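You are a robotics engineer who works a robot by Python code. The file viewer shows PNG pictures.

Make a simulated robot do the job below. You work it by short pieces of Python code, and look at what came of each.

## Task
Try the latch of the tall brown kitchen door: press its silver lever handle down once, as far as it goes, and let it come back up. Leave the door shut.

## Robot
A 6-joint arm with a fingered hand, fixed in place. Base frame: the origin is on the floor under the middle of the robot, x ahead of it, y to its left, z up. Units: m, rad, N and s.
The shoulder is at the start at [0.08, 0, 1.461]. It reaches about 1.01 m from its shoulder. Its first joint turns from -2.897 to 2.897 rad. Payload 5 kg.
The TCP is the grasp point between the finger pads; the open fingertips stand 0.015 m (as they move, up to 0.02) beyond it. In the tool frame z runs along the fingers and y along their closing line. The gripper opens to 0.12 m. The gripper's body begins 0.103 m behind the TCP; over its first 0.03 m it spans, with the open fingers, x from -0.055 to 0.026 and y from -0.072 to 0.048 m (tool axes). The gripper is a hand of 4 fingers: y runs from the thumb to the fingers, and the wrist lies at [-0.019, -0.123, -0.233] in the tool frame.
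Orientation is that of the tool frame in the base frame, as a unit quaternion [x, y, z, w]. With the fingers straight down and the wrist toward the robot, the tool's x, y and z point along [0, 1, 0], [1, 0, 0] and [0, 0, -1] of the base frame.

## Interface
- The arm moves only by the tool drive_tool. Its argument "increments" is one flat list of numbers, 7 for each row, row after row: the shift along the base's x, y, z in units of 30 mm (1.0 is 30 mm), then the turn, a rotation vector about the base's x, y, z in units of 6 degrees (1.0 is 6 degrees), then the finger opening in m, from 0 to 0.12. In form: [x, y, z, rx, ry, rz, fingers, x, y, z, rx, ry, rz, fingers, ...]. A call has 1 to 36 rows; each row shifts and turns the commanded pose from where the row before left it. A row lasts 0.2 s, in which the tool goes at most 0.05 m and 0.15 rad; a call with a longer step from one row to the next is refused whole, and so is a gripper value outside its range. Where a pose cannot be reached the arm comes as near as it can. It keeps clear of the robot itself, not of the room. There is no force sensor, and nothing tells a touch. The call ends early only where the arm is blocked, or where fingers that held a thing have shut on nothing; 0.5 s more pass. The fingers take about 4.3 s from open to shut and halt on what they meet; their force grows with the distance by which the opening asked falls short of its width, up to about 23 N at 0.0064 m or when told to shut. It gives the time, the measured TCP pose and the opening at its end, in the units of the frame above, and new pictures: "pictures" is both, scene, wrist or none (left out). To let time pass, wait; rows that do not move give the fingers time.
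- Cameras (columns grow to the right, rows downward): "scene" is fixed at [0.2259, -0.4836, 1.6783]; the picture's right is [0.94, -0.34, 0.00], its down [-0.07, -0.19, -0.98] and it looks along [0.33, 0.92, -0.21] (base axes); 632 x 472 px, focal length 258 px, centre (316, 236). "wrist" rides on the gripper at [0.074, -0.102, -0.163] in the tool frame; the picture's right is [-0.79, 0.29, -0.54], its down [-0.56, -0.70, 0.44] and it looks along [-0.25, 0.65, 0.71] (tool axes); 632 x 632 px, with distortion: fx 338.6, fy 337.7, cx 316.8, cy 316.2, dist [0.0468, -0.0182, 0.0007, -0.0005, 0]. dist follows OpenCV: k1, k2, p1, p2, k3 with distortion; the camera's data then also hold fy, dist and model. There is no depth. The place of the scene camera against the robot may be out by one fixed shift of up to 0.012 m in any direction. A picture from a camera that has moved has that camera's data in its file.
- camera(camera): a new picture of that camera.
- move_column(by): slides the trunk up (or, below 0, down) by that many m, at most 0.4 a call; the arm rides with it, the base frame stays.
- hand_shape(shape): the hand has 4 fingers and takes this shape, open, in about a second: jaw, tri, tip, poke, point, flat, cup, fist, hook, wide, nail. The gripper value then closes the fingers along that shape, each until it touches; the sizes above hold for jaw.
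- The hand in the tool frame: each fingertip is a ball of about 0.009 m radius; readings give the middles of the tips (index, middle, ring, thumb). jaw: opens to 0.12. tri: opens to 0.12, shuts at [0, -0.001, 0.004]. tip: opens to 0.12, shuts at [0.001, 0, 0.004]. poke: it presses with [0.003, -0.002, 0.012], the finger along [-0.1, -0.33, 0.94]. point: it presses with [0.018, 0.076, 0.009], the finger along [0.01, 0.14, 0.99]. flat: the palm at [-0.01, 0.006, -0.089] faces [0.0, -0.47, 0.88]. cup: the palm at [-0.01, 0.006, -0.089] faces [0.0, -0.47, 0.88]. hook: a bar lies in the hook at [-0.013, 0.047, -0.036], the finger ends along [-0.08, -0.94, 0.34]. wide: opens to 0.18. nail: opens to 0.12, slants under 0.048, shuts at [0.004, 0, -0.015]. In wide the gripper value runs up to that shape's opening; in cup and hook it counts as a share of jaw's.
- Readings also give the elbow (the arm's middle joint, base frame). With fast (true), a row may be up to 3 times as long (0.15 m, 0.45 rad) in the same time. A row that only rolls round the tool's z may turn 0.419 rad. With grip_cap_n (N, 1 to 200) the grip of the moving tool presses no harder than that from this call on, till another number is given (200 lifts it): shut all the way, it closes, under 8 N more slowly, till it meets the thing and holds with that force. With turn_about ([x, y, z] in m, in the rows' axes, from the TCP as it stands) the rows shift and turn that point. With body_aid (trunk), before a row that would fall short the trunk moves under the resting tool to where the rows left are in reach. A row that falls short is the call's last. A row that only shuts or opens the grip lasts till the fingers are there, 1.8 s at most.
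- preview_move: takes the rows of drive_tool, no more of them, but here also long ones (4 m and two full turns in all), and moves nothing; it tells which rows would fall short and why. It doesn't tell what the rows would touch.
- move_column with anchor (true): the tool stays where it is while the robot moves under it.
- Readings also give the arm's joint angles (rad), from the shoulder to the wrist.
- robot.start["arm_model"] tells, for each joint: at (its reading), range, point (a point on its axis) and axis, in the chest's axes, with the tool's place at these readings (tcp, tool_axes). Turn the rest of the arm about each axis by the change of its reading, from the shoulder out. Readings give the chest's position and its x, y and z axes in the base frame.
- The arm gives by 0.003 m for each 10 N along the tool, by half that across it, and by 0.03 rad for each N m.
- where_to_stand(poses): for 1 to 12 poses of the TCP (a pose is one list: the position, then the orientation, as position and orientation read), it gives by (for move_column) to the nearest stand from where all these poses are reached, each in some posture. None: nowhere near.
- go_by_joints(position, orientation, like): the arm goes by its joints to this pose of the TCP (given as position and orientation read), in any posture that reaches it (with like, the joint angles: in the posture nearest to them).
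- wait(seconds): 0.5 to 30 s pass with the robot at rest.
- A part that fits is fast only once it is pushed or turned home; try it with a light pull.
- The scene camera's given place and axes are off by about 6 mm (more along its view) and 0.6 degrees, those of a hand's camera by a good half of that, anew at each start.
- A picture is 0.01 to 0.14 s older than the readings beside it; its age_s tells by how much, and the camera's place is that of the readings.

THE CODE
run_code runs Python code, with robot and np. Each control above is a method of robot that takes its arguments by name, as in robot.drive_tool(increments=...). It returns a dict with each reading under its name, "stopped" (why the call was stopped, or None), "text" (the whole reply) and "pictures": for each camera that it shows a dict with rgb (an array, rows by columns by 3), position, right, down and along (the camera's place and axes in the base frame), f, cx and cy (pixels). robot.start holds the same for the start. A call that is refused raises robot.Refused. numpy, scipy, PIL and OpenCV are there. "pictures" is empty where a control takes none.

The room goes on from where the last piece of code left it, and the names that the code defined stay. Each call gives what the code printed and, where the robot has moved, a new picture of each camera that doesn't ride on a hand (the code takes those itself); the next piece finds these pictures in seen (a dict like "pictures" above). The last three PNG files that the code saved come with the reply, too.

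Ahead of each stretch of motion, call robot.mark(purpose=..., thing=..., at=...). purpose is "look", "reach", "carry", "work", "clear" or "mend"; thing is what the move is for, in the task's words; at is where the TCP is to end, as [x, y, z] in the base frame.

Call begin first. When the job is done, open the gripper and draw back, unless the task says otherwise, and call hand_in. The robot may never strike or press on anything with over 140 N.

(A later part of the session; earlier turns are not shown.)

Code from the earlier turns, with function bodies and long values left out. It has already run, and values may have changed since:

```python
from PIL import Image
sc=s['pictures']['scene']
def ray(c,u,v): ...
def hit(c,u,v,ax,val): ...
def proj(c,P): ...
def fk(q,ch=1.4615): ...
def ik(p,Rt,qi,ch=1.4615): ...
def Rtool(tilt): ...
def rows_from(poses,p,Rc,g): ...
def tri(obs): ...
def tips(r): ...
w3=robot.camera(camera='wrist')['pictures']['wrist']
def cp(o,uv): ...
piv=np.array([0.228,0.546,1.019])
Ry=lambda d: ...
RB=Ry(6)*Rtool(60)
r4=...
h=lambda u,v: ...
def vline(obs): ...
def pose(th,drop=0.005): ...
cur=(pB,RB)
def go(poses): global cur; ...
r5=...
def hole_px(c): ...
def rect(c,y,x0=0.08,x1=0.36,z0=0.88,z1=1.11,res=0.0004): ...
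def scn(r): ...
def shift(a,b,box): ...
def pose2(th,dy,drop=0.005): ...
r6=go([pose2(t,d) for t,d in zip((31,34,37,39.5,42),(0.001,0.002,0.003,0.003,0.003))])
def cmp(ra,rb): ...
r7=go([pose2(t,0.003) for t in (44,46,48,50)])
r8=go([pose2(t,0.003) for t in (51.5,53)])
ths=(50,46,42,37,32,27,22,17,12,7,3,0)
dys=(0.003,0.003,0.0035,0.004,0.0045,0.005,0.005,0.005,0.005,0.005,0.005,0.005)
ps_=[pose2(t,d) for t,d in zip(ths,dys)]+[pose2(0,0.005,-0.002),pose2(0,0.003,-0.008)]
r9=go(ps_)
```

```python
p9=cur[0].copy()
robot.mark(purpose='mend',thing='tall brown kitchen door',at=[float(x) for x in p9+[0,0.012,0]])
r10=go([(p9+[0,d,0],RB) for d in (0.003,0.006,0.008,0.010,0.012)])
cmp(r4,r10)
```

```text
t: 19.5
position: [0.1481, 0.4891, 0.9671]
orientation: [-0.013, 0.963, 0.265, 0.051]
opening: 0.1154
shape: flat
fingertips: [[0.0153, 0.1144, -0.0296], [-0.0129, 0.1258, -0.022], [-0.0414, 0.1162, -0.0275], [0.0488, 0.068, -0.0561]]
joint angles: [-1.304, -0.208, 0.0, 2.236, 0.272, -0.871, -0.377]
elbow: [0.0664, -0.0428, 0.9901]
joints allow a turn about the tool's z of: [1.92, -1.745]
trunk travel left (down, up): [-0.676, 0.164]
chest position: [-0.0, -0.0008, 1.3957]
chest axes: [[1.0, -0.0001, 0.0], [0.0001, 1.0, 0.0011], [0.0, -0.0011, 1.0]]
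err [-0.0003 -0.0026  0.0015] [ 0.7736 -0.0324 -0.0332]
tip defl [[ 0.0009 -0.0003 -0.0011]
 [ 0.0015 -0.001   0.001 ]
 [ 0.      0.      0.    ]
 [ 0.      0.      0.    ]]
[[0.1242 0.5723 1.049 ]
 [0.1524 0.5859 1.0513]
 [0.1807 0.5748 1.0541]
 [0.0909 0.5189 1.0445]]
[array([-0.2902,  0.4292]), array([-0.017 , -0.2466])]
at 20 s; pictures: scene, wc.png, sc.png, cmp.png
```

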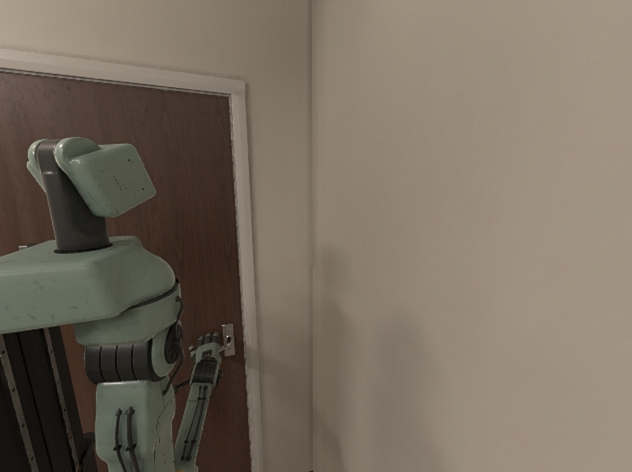

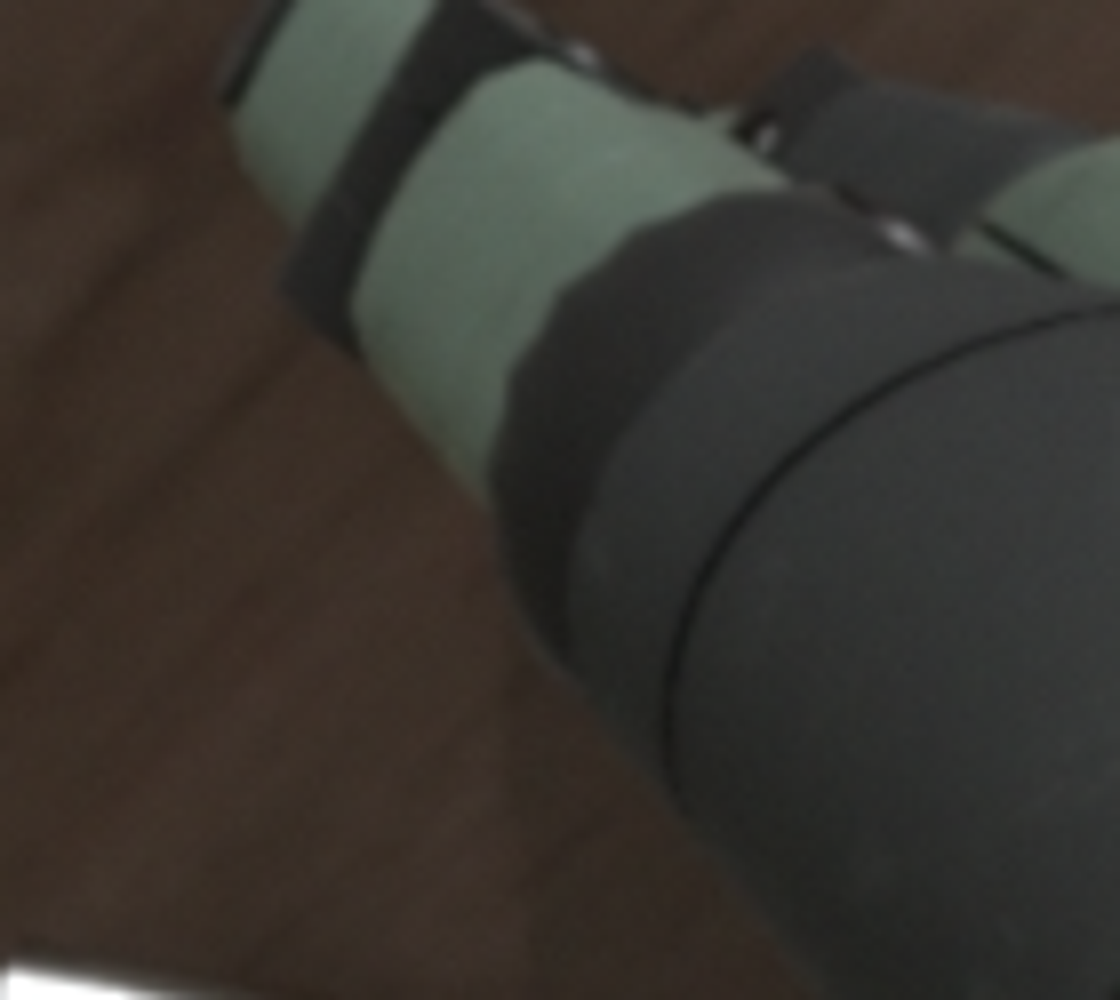

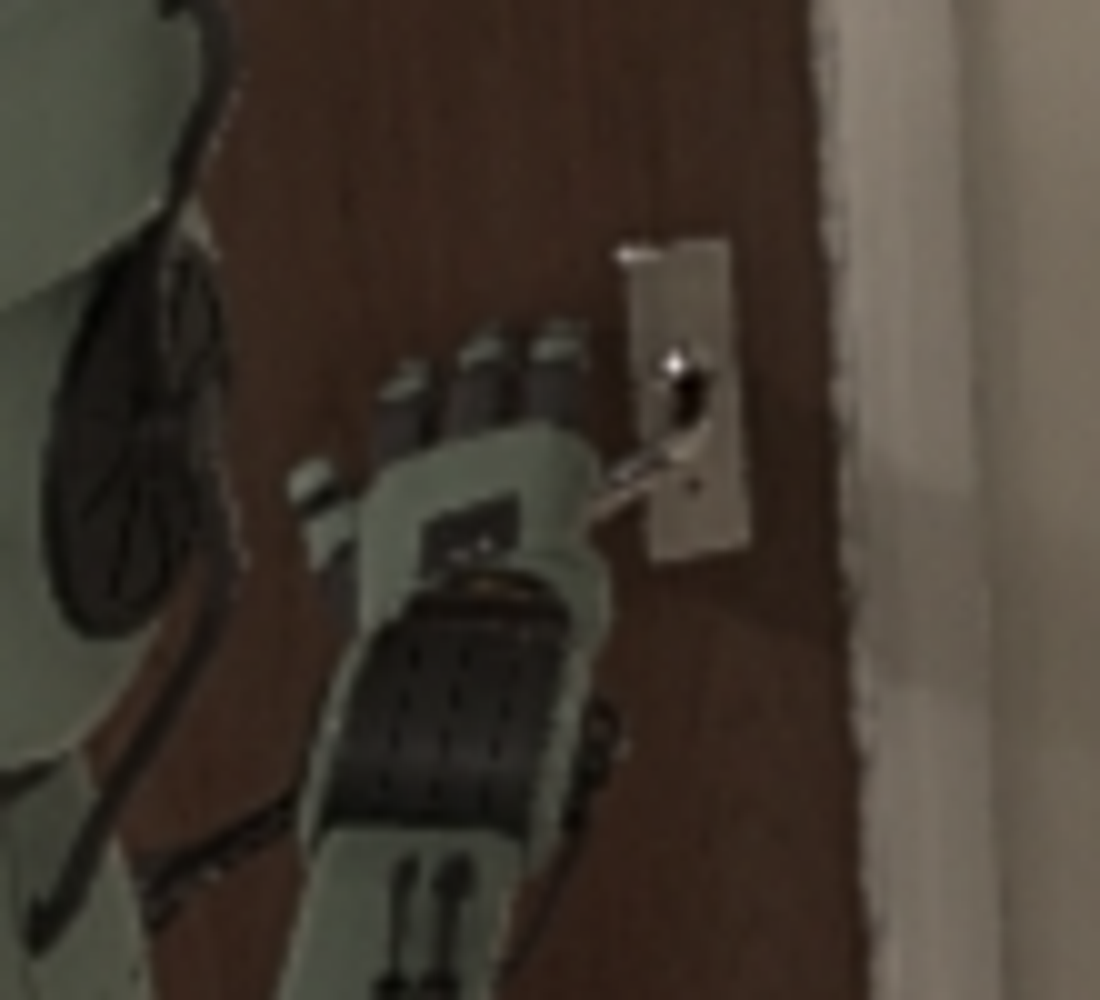

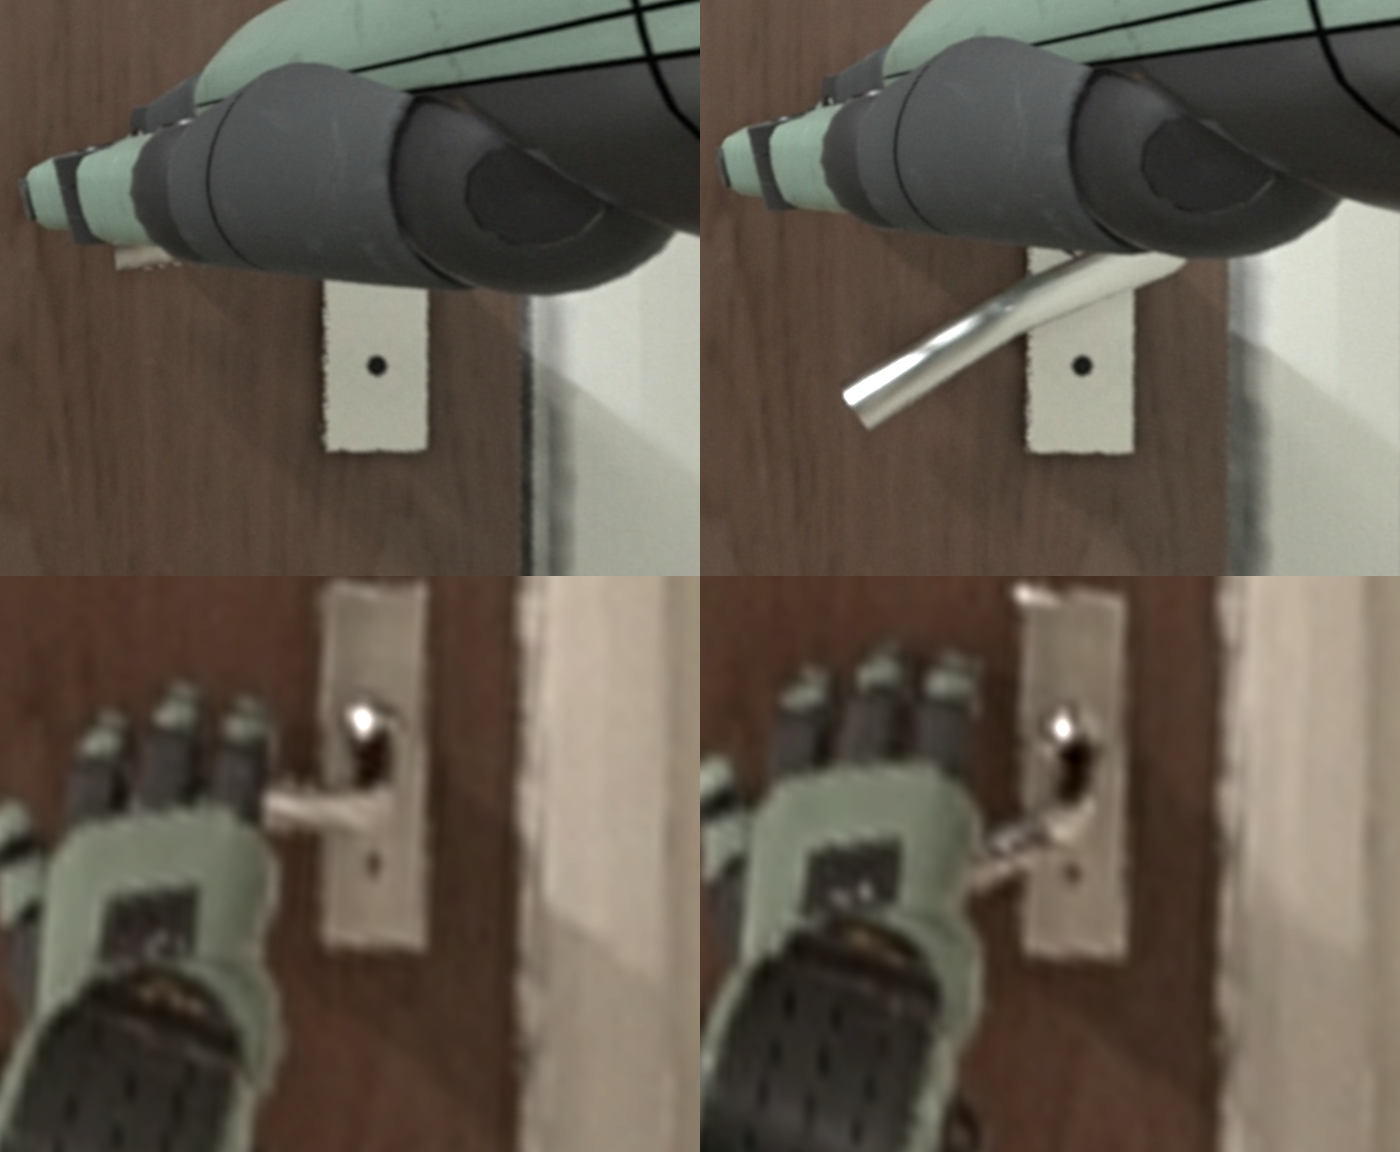

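```python
robot.mark(purpose='mend',thing='tall brown kitchen door',at=[float(x) for x in p9+[0,0.018,0]])
r11=go([(p9+[0,d,0],RB) for d in (0.014,0.016,0.018)])
cmp(r4,r11)
```

```text
t: 20.6
position: [0.1486, 0.4963, 0.9685]
orientation: [-0.014, 0.962, 0.268, 0.051]
opening: 0.1154
shape: flat
fingertips: [[0.0153, 0.1144, -0.0296], [-0.014, 0.1259, -0.022], [-0.0414, 0.1162, -0.0275], [0.0488, 0.068, -0.0561]]
joint angles: [-1.307, -0.195, 0.0, 2.224, 0.269, -0.866, -0.374]
elbow: [0.0662, -0.0399, 0.9887]
joints allow a turn about the tool's z of: [2.094, -1.745]
trunk travel left (down, up): [-0.676, 0.164]
chest position: [0.0001, -0.0008, 1.3957]
chest axes: [[1.0, 0.0, 0.0], [0.0, 1.0, 0.0011], [0.0, -0.0011, 1.0]]
err [ 0.0002 -0.0014  0.0029] [ 1.1291 -0.0632  0.0963]
tip defl [[ 0.0009 -0.0003 -0.0011]
 [ 0.0004 -0.0009  0.001 ]
 [ 0.      0.      0.    ]
 [ 0.      0.      0.    ]]
[[0.1245 0.5789 1.0509]
 [0.1537 0.5927 1.0534]
 [0.181  0.5815 1.056 ]
 [0.0913 0.5255 1.0461]]
[array([-0.0001,  0.1122]), array([-0.0108, -0.2474])]
at 21 s; pictures: scene, wc.png, sc.png, cmp.png
```

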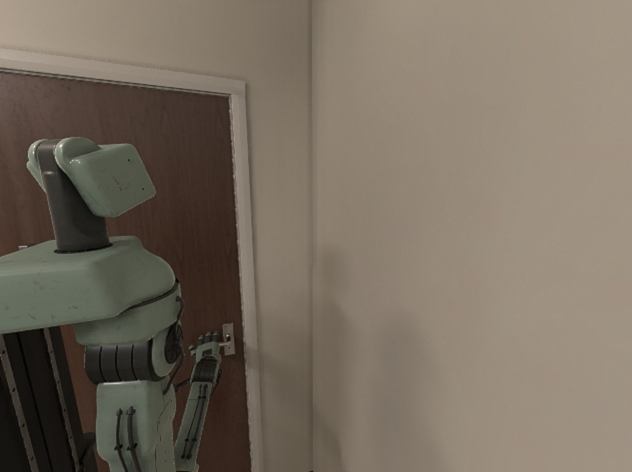

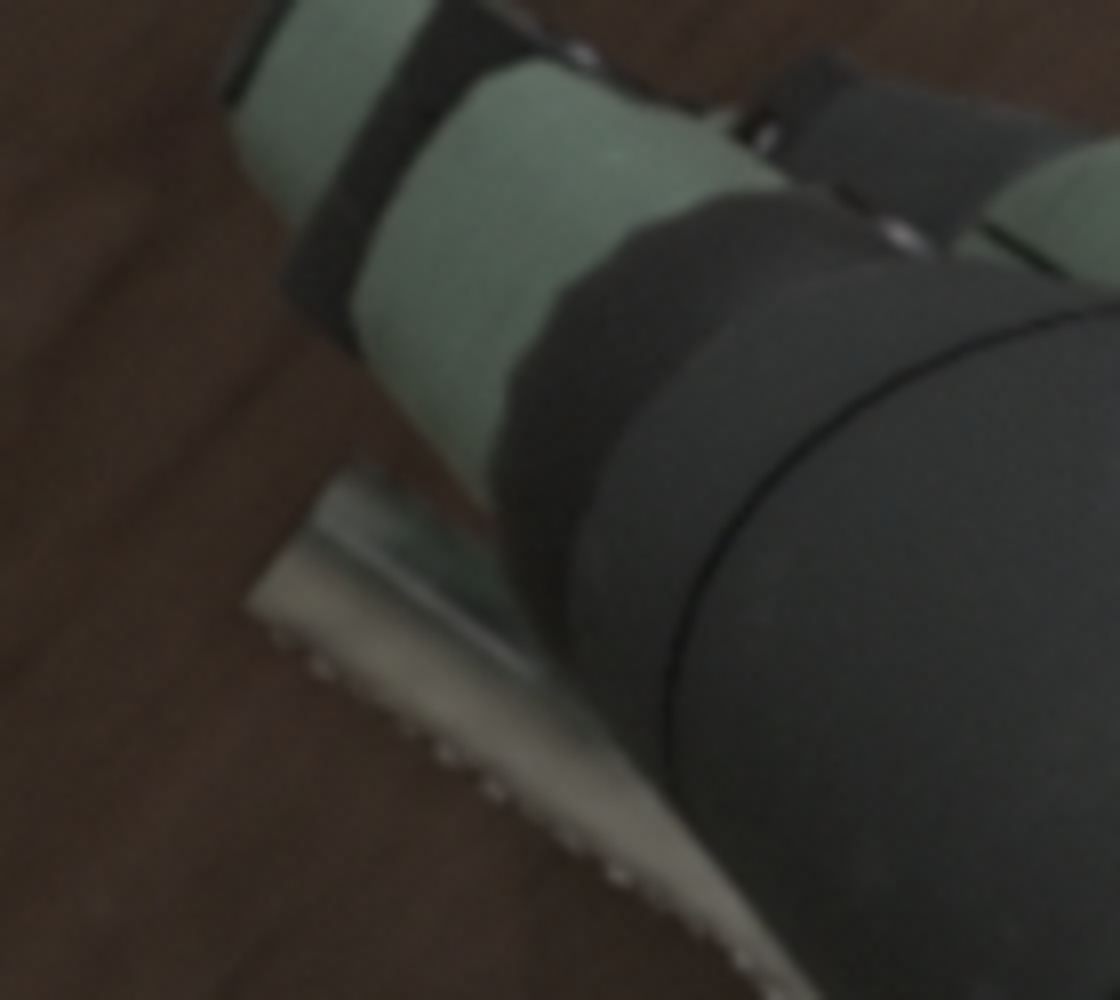

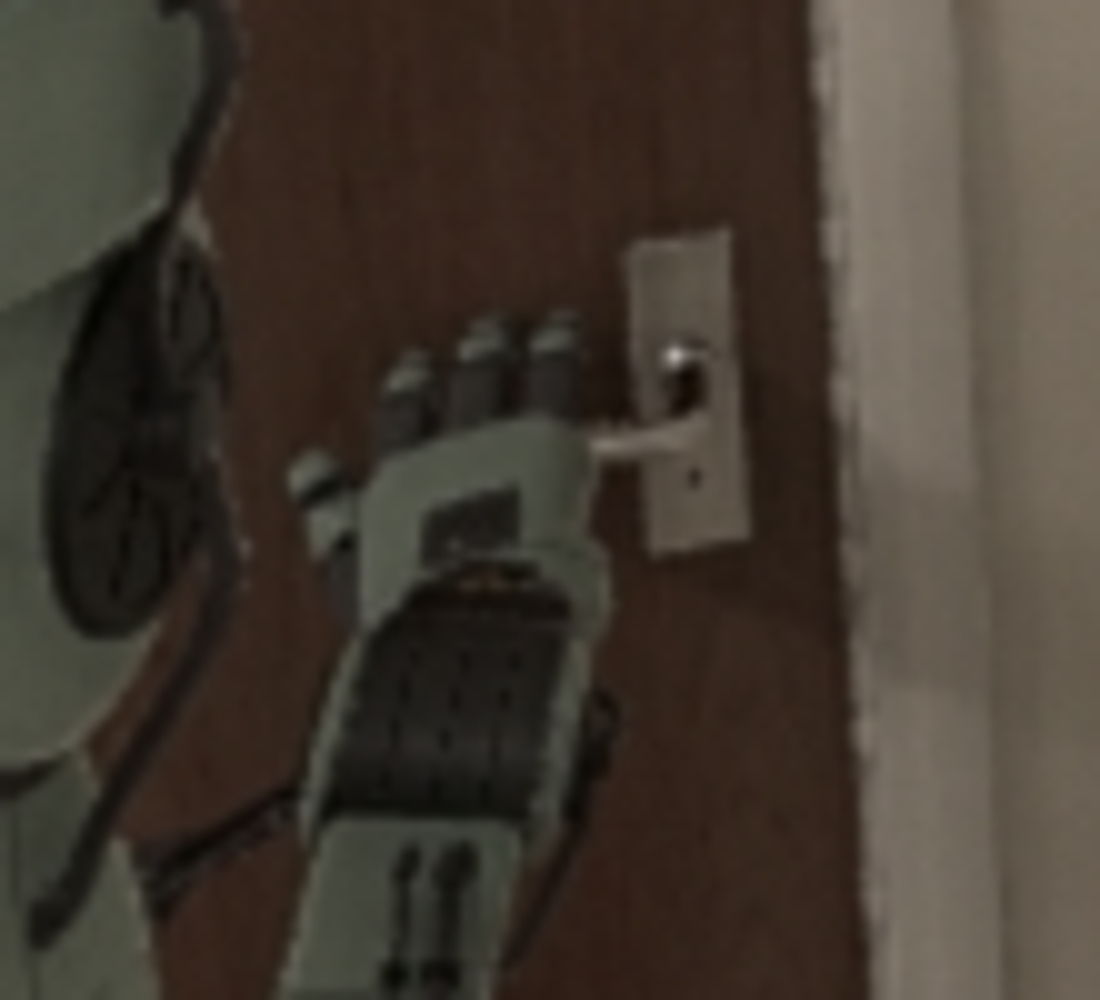

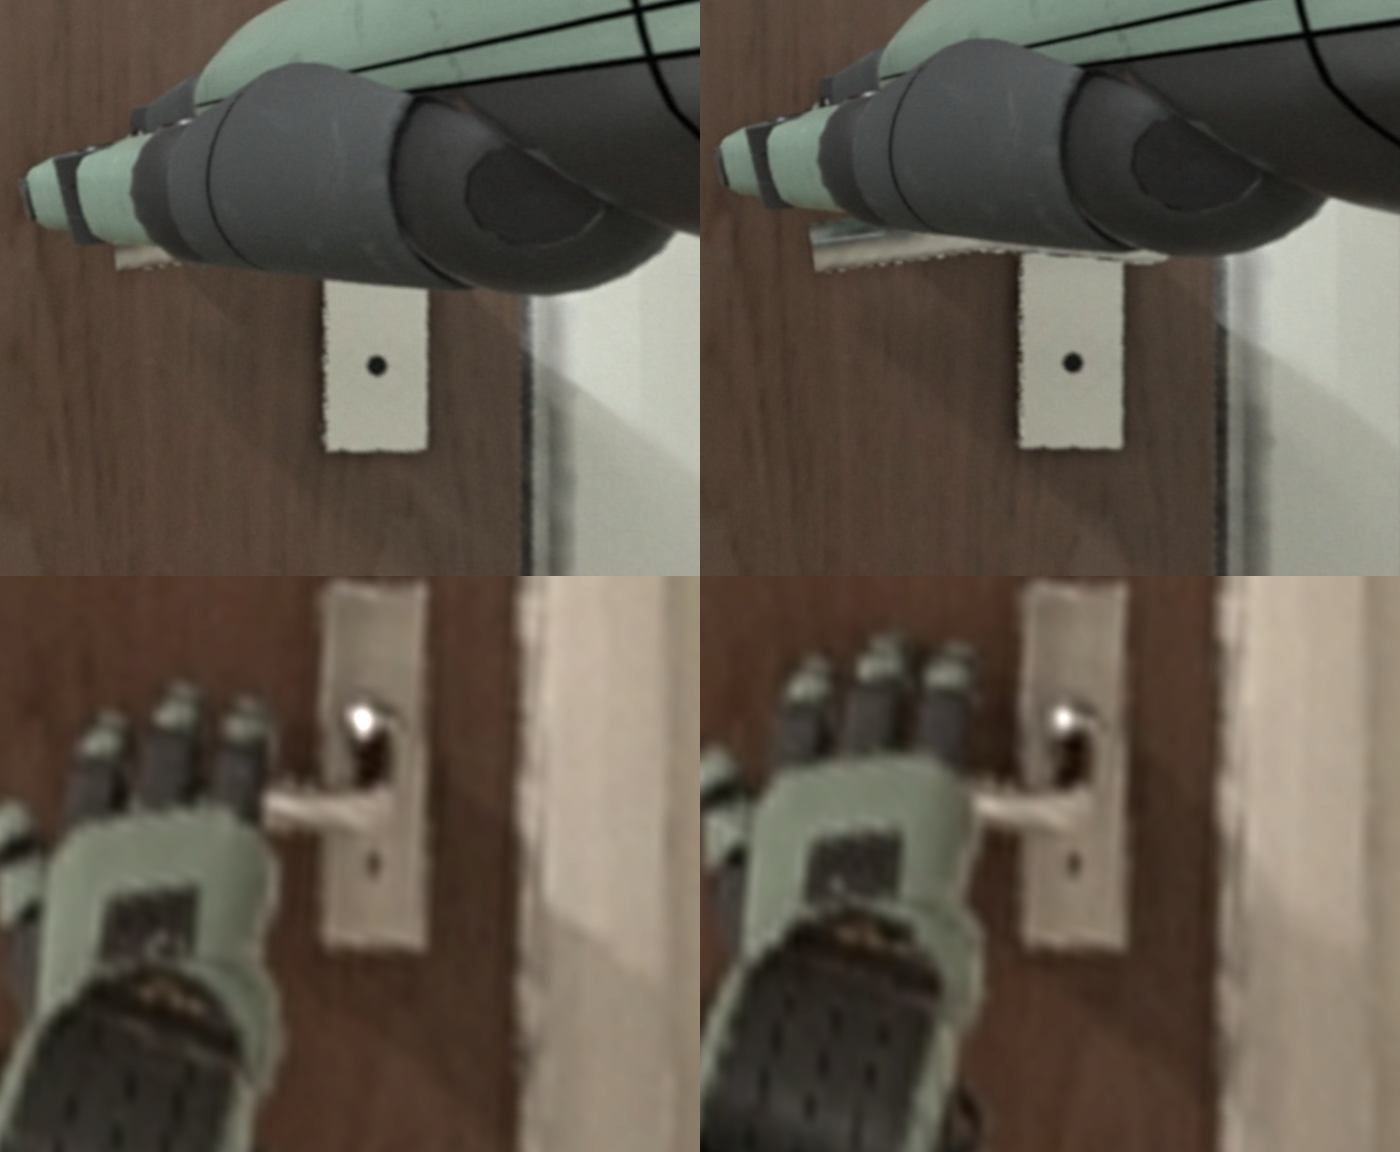

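```python
pE=np.array([0.14,0.345,0.99]); print(ik(pE,RB,r11['joint angles'],1.396))
pc=cur[0].copy(); N=9; poses=[]; mid=np.array([pc[0],pc[1]-0.04,pc[2]+0.002])
for k in range(1,N+1):
    u=k/N; u=0.4*u+0.6*(3*u*u-2*u**3)
    poses.append(((1-u)**2*pc+2*u*(1-u)*mid+u*u*pE,RB))
pv=robot.preview_move(increments=rows_from(poses,*cur,0.12))['text']; print(pv)
if 'every row is in reach' in pv:
    robot.mark(purpose='clear',thing='silver lever handle of the kitchen door',at=[float(x) for x in pE])
    r12=go(poses)
    cmp({'pictures':{'wrist':w3,'scene':sc}},r12)
    Image.fromarray(r12['pictures']['wrist']['rgb']).save('wf.png')
```

```text
(array([-1.0835, -0.5769,  0.    ,  2.5513,  0.5236, -0.9109, -0.6361]), np.float64(7.642090859372048e-15))
every row is in reach
fingertips at the last pose, as now bent (base frame): [[0.117, 0.43, 1.072], [0.146, 0.443, 1.074], [0.174, 0.432, 1.077], [0.083, 0.376, 1.068]]
t: 22.9
position: [0.1395, 0.3443, 0.9916]
orientation: [-0.014, 0.965, 0.258, 0.05]
opening: 0.1154
shape: flat
fingertips: [[0.0153, 0.1144, -0.0296], [-0.0142, 0.1273, -0.0244], [-0.0414, 0.1162, -0.0275], [0.0488, 0.068, -0.0561]]
joint angles: [-1.086, -0.576, 0.0, 2.552, 0.522, -0.913, -0.634]
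elbow: [-0.011, -0.1663, 1.0332]
joints allow a turn about the tool's z of: [0.175, 0.0]
trunk travel left (down, up): [-0.676, 0.164]
chest position: [-0.001, 0.0005, 1.3969]
chest axes: [[1.0, 0.0, 0.0], [0.0, 1.0, 0.0], [0.0, 0.0, 1.0]]
err [-0.0005 -0.0007  0.0016] [-0.0666  0.0492  0.0633]
tip defl [[ 0.0009 -0.0003 -0.0011]
 [ 0.0002  0.0005 -0.0014]
 [ 0.      0.      0.    ]
 [ 0.      0.      0.    ]]
[[0.1156 0.4286 1.0723]
 [0.1447 0.4425 1.0773]
 [0.1721 0.4313 1.0773]
 [0.0824 0.3752 1.0686]]
[array([-0.0521,  0.1709]), array([ 0.0103, -0.2441])]
at 23 s; pictures: scene, sc.png, cmp.png, wf.png
```

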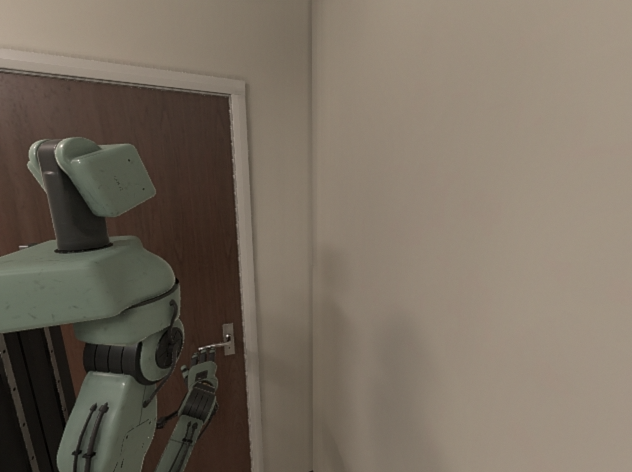

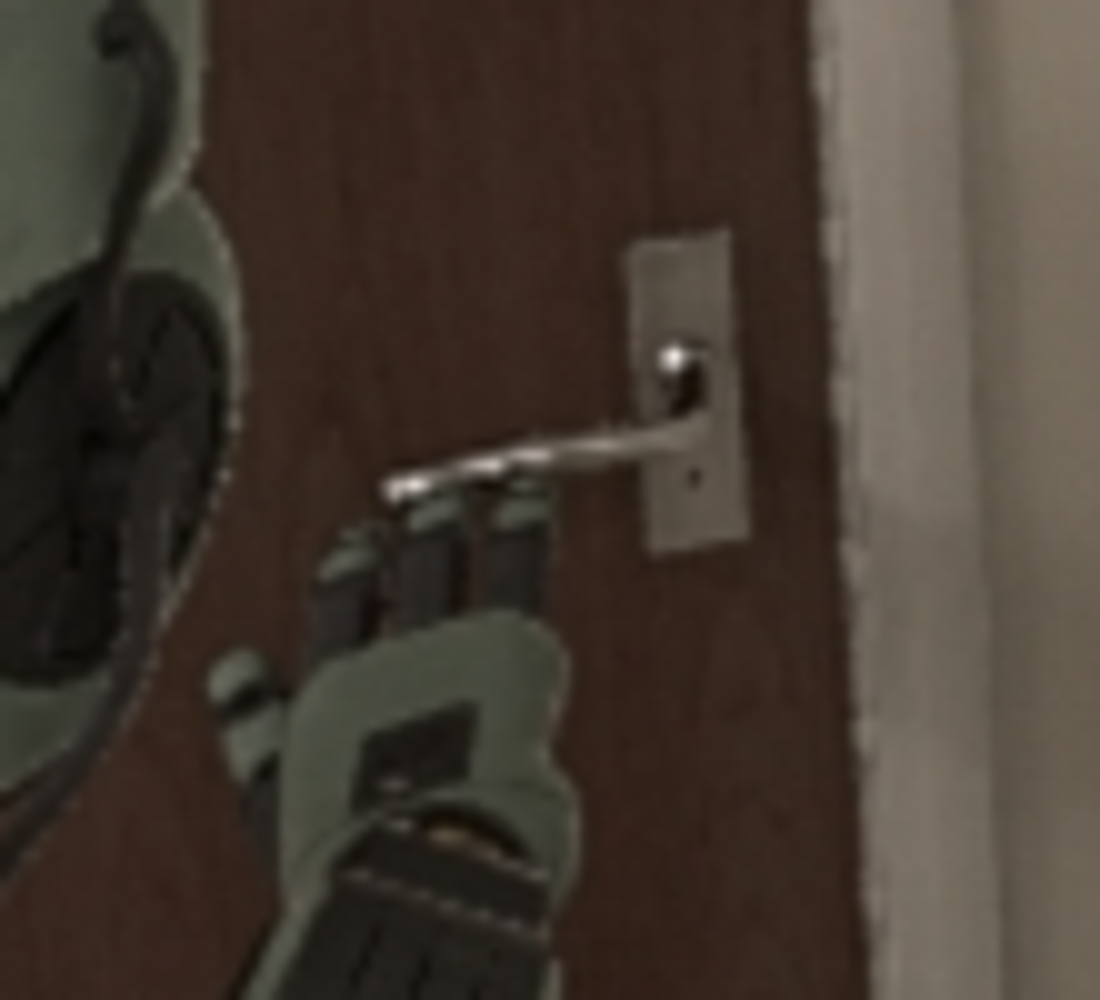

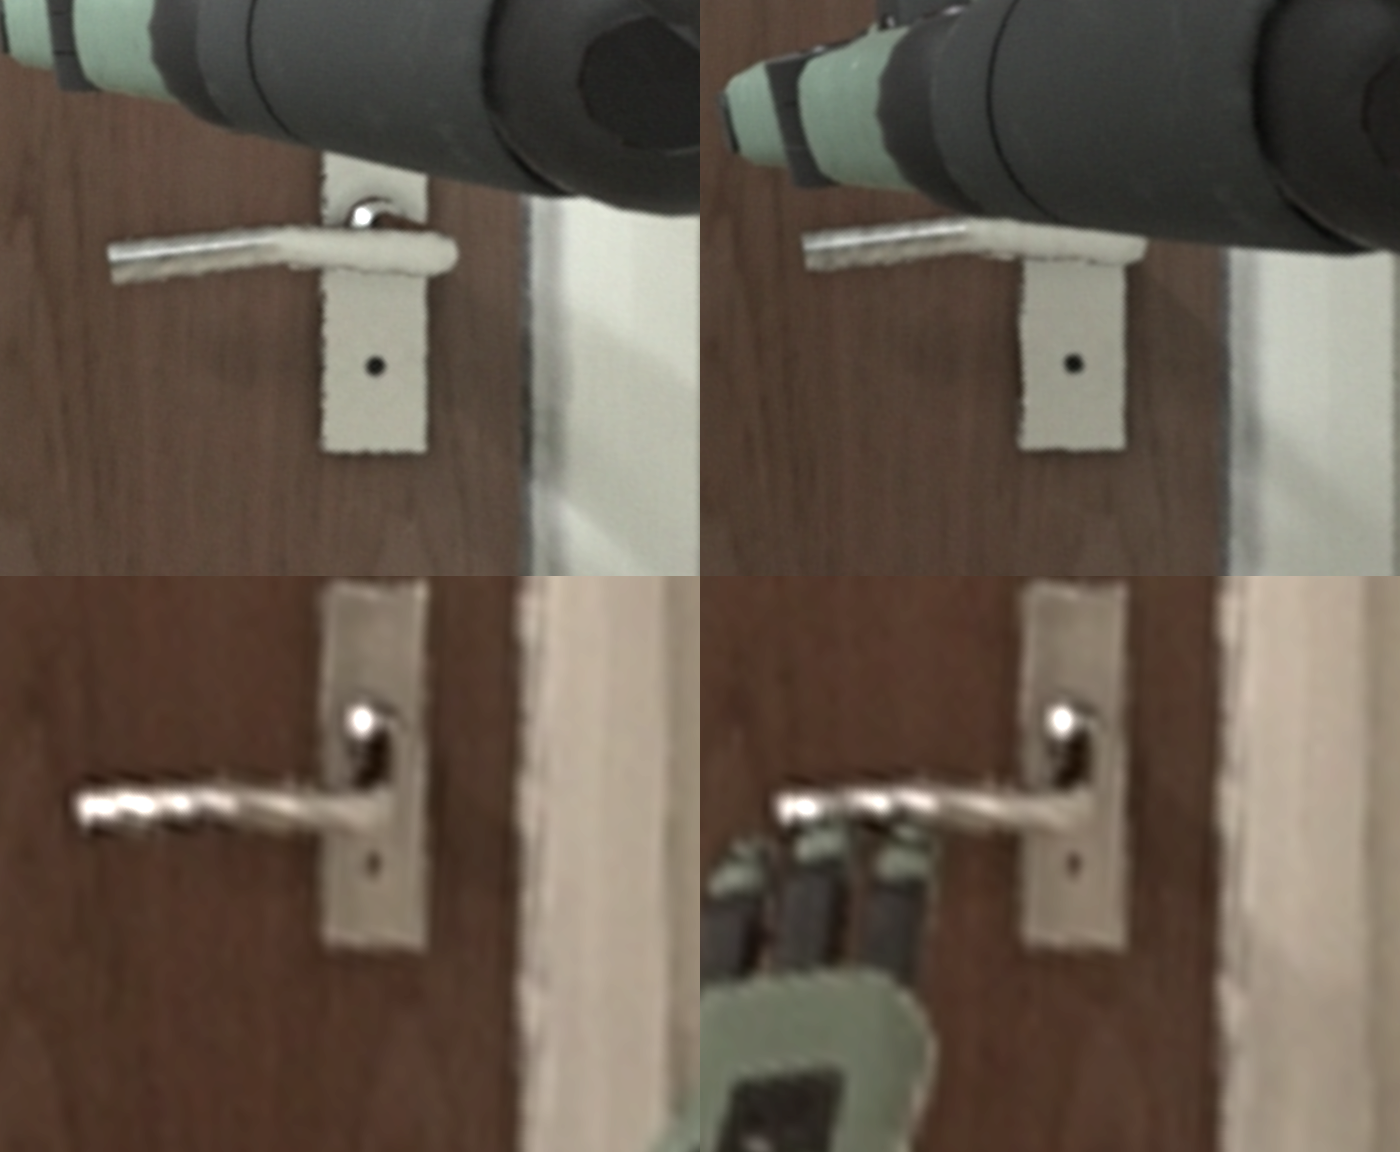

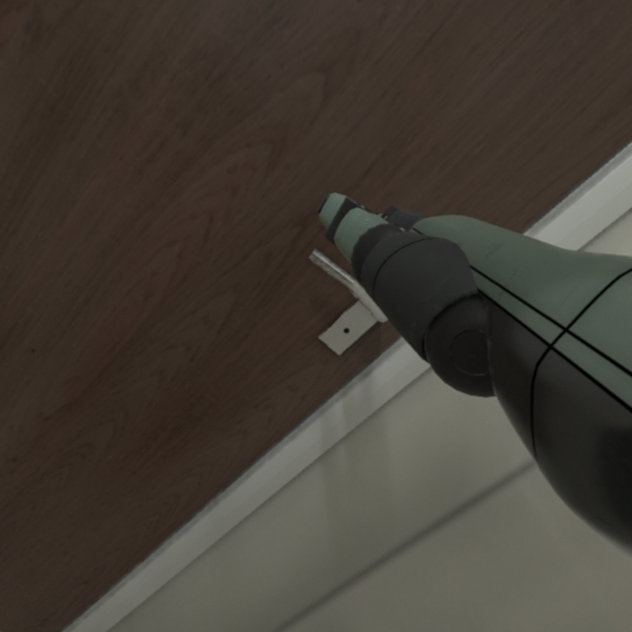

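Request:
hand_in()

```text
Handed in.
```

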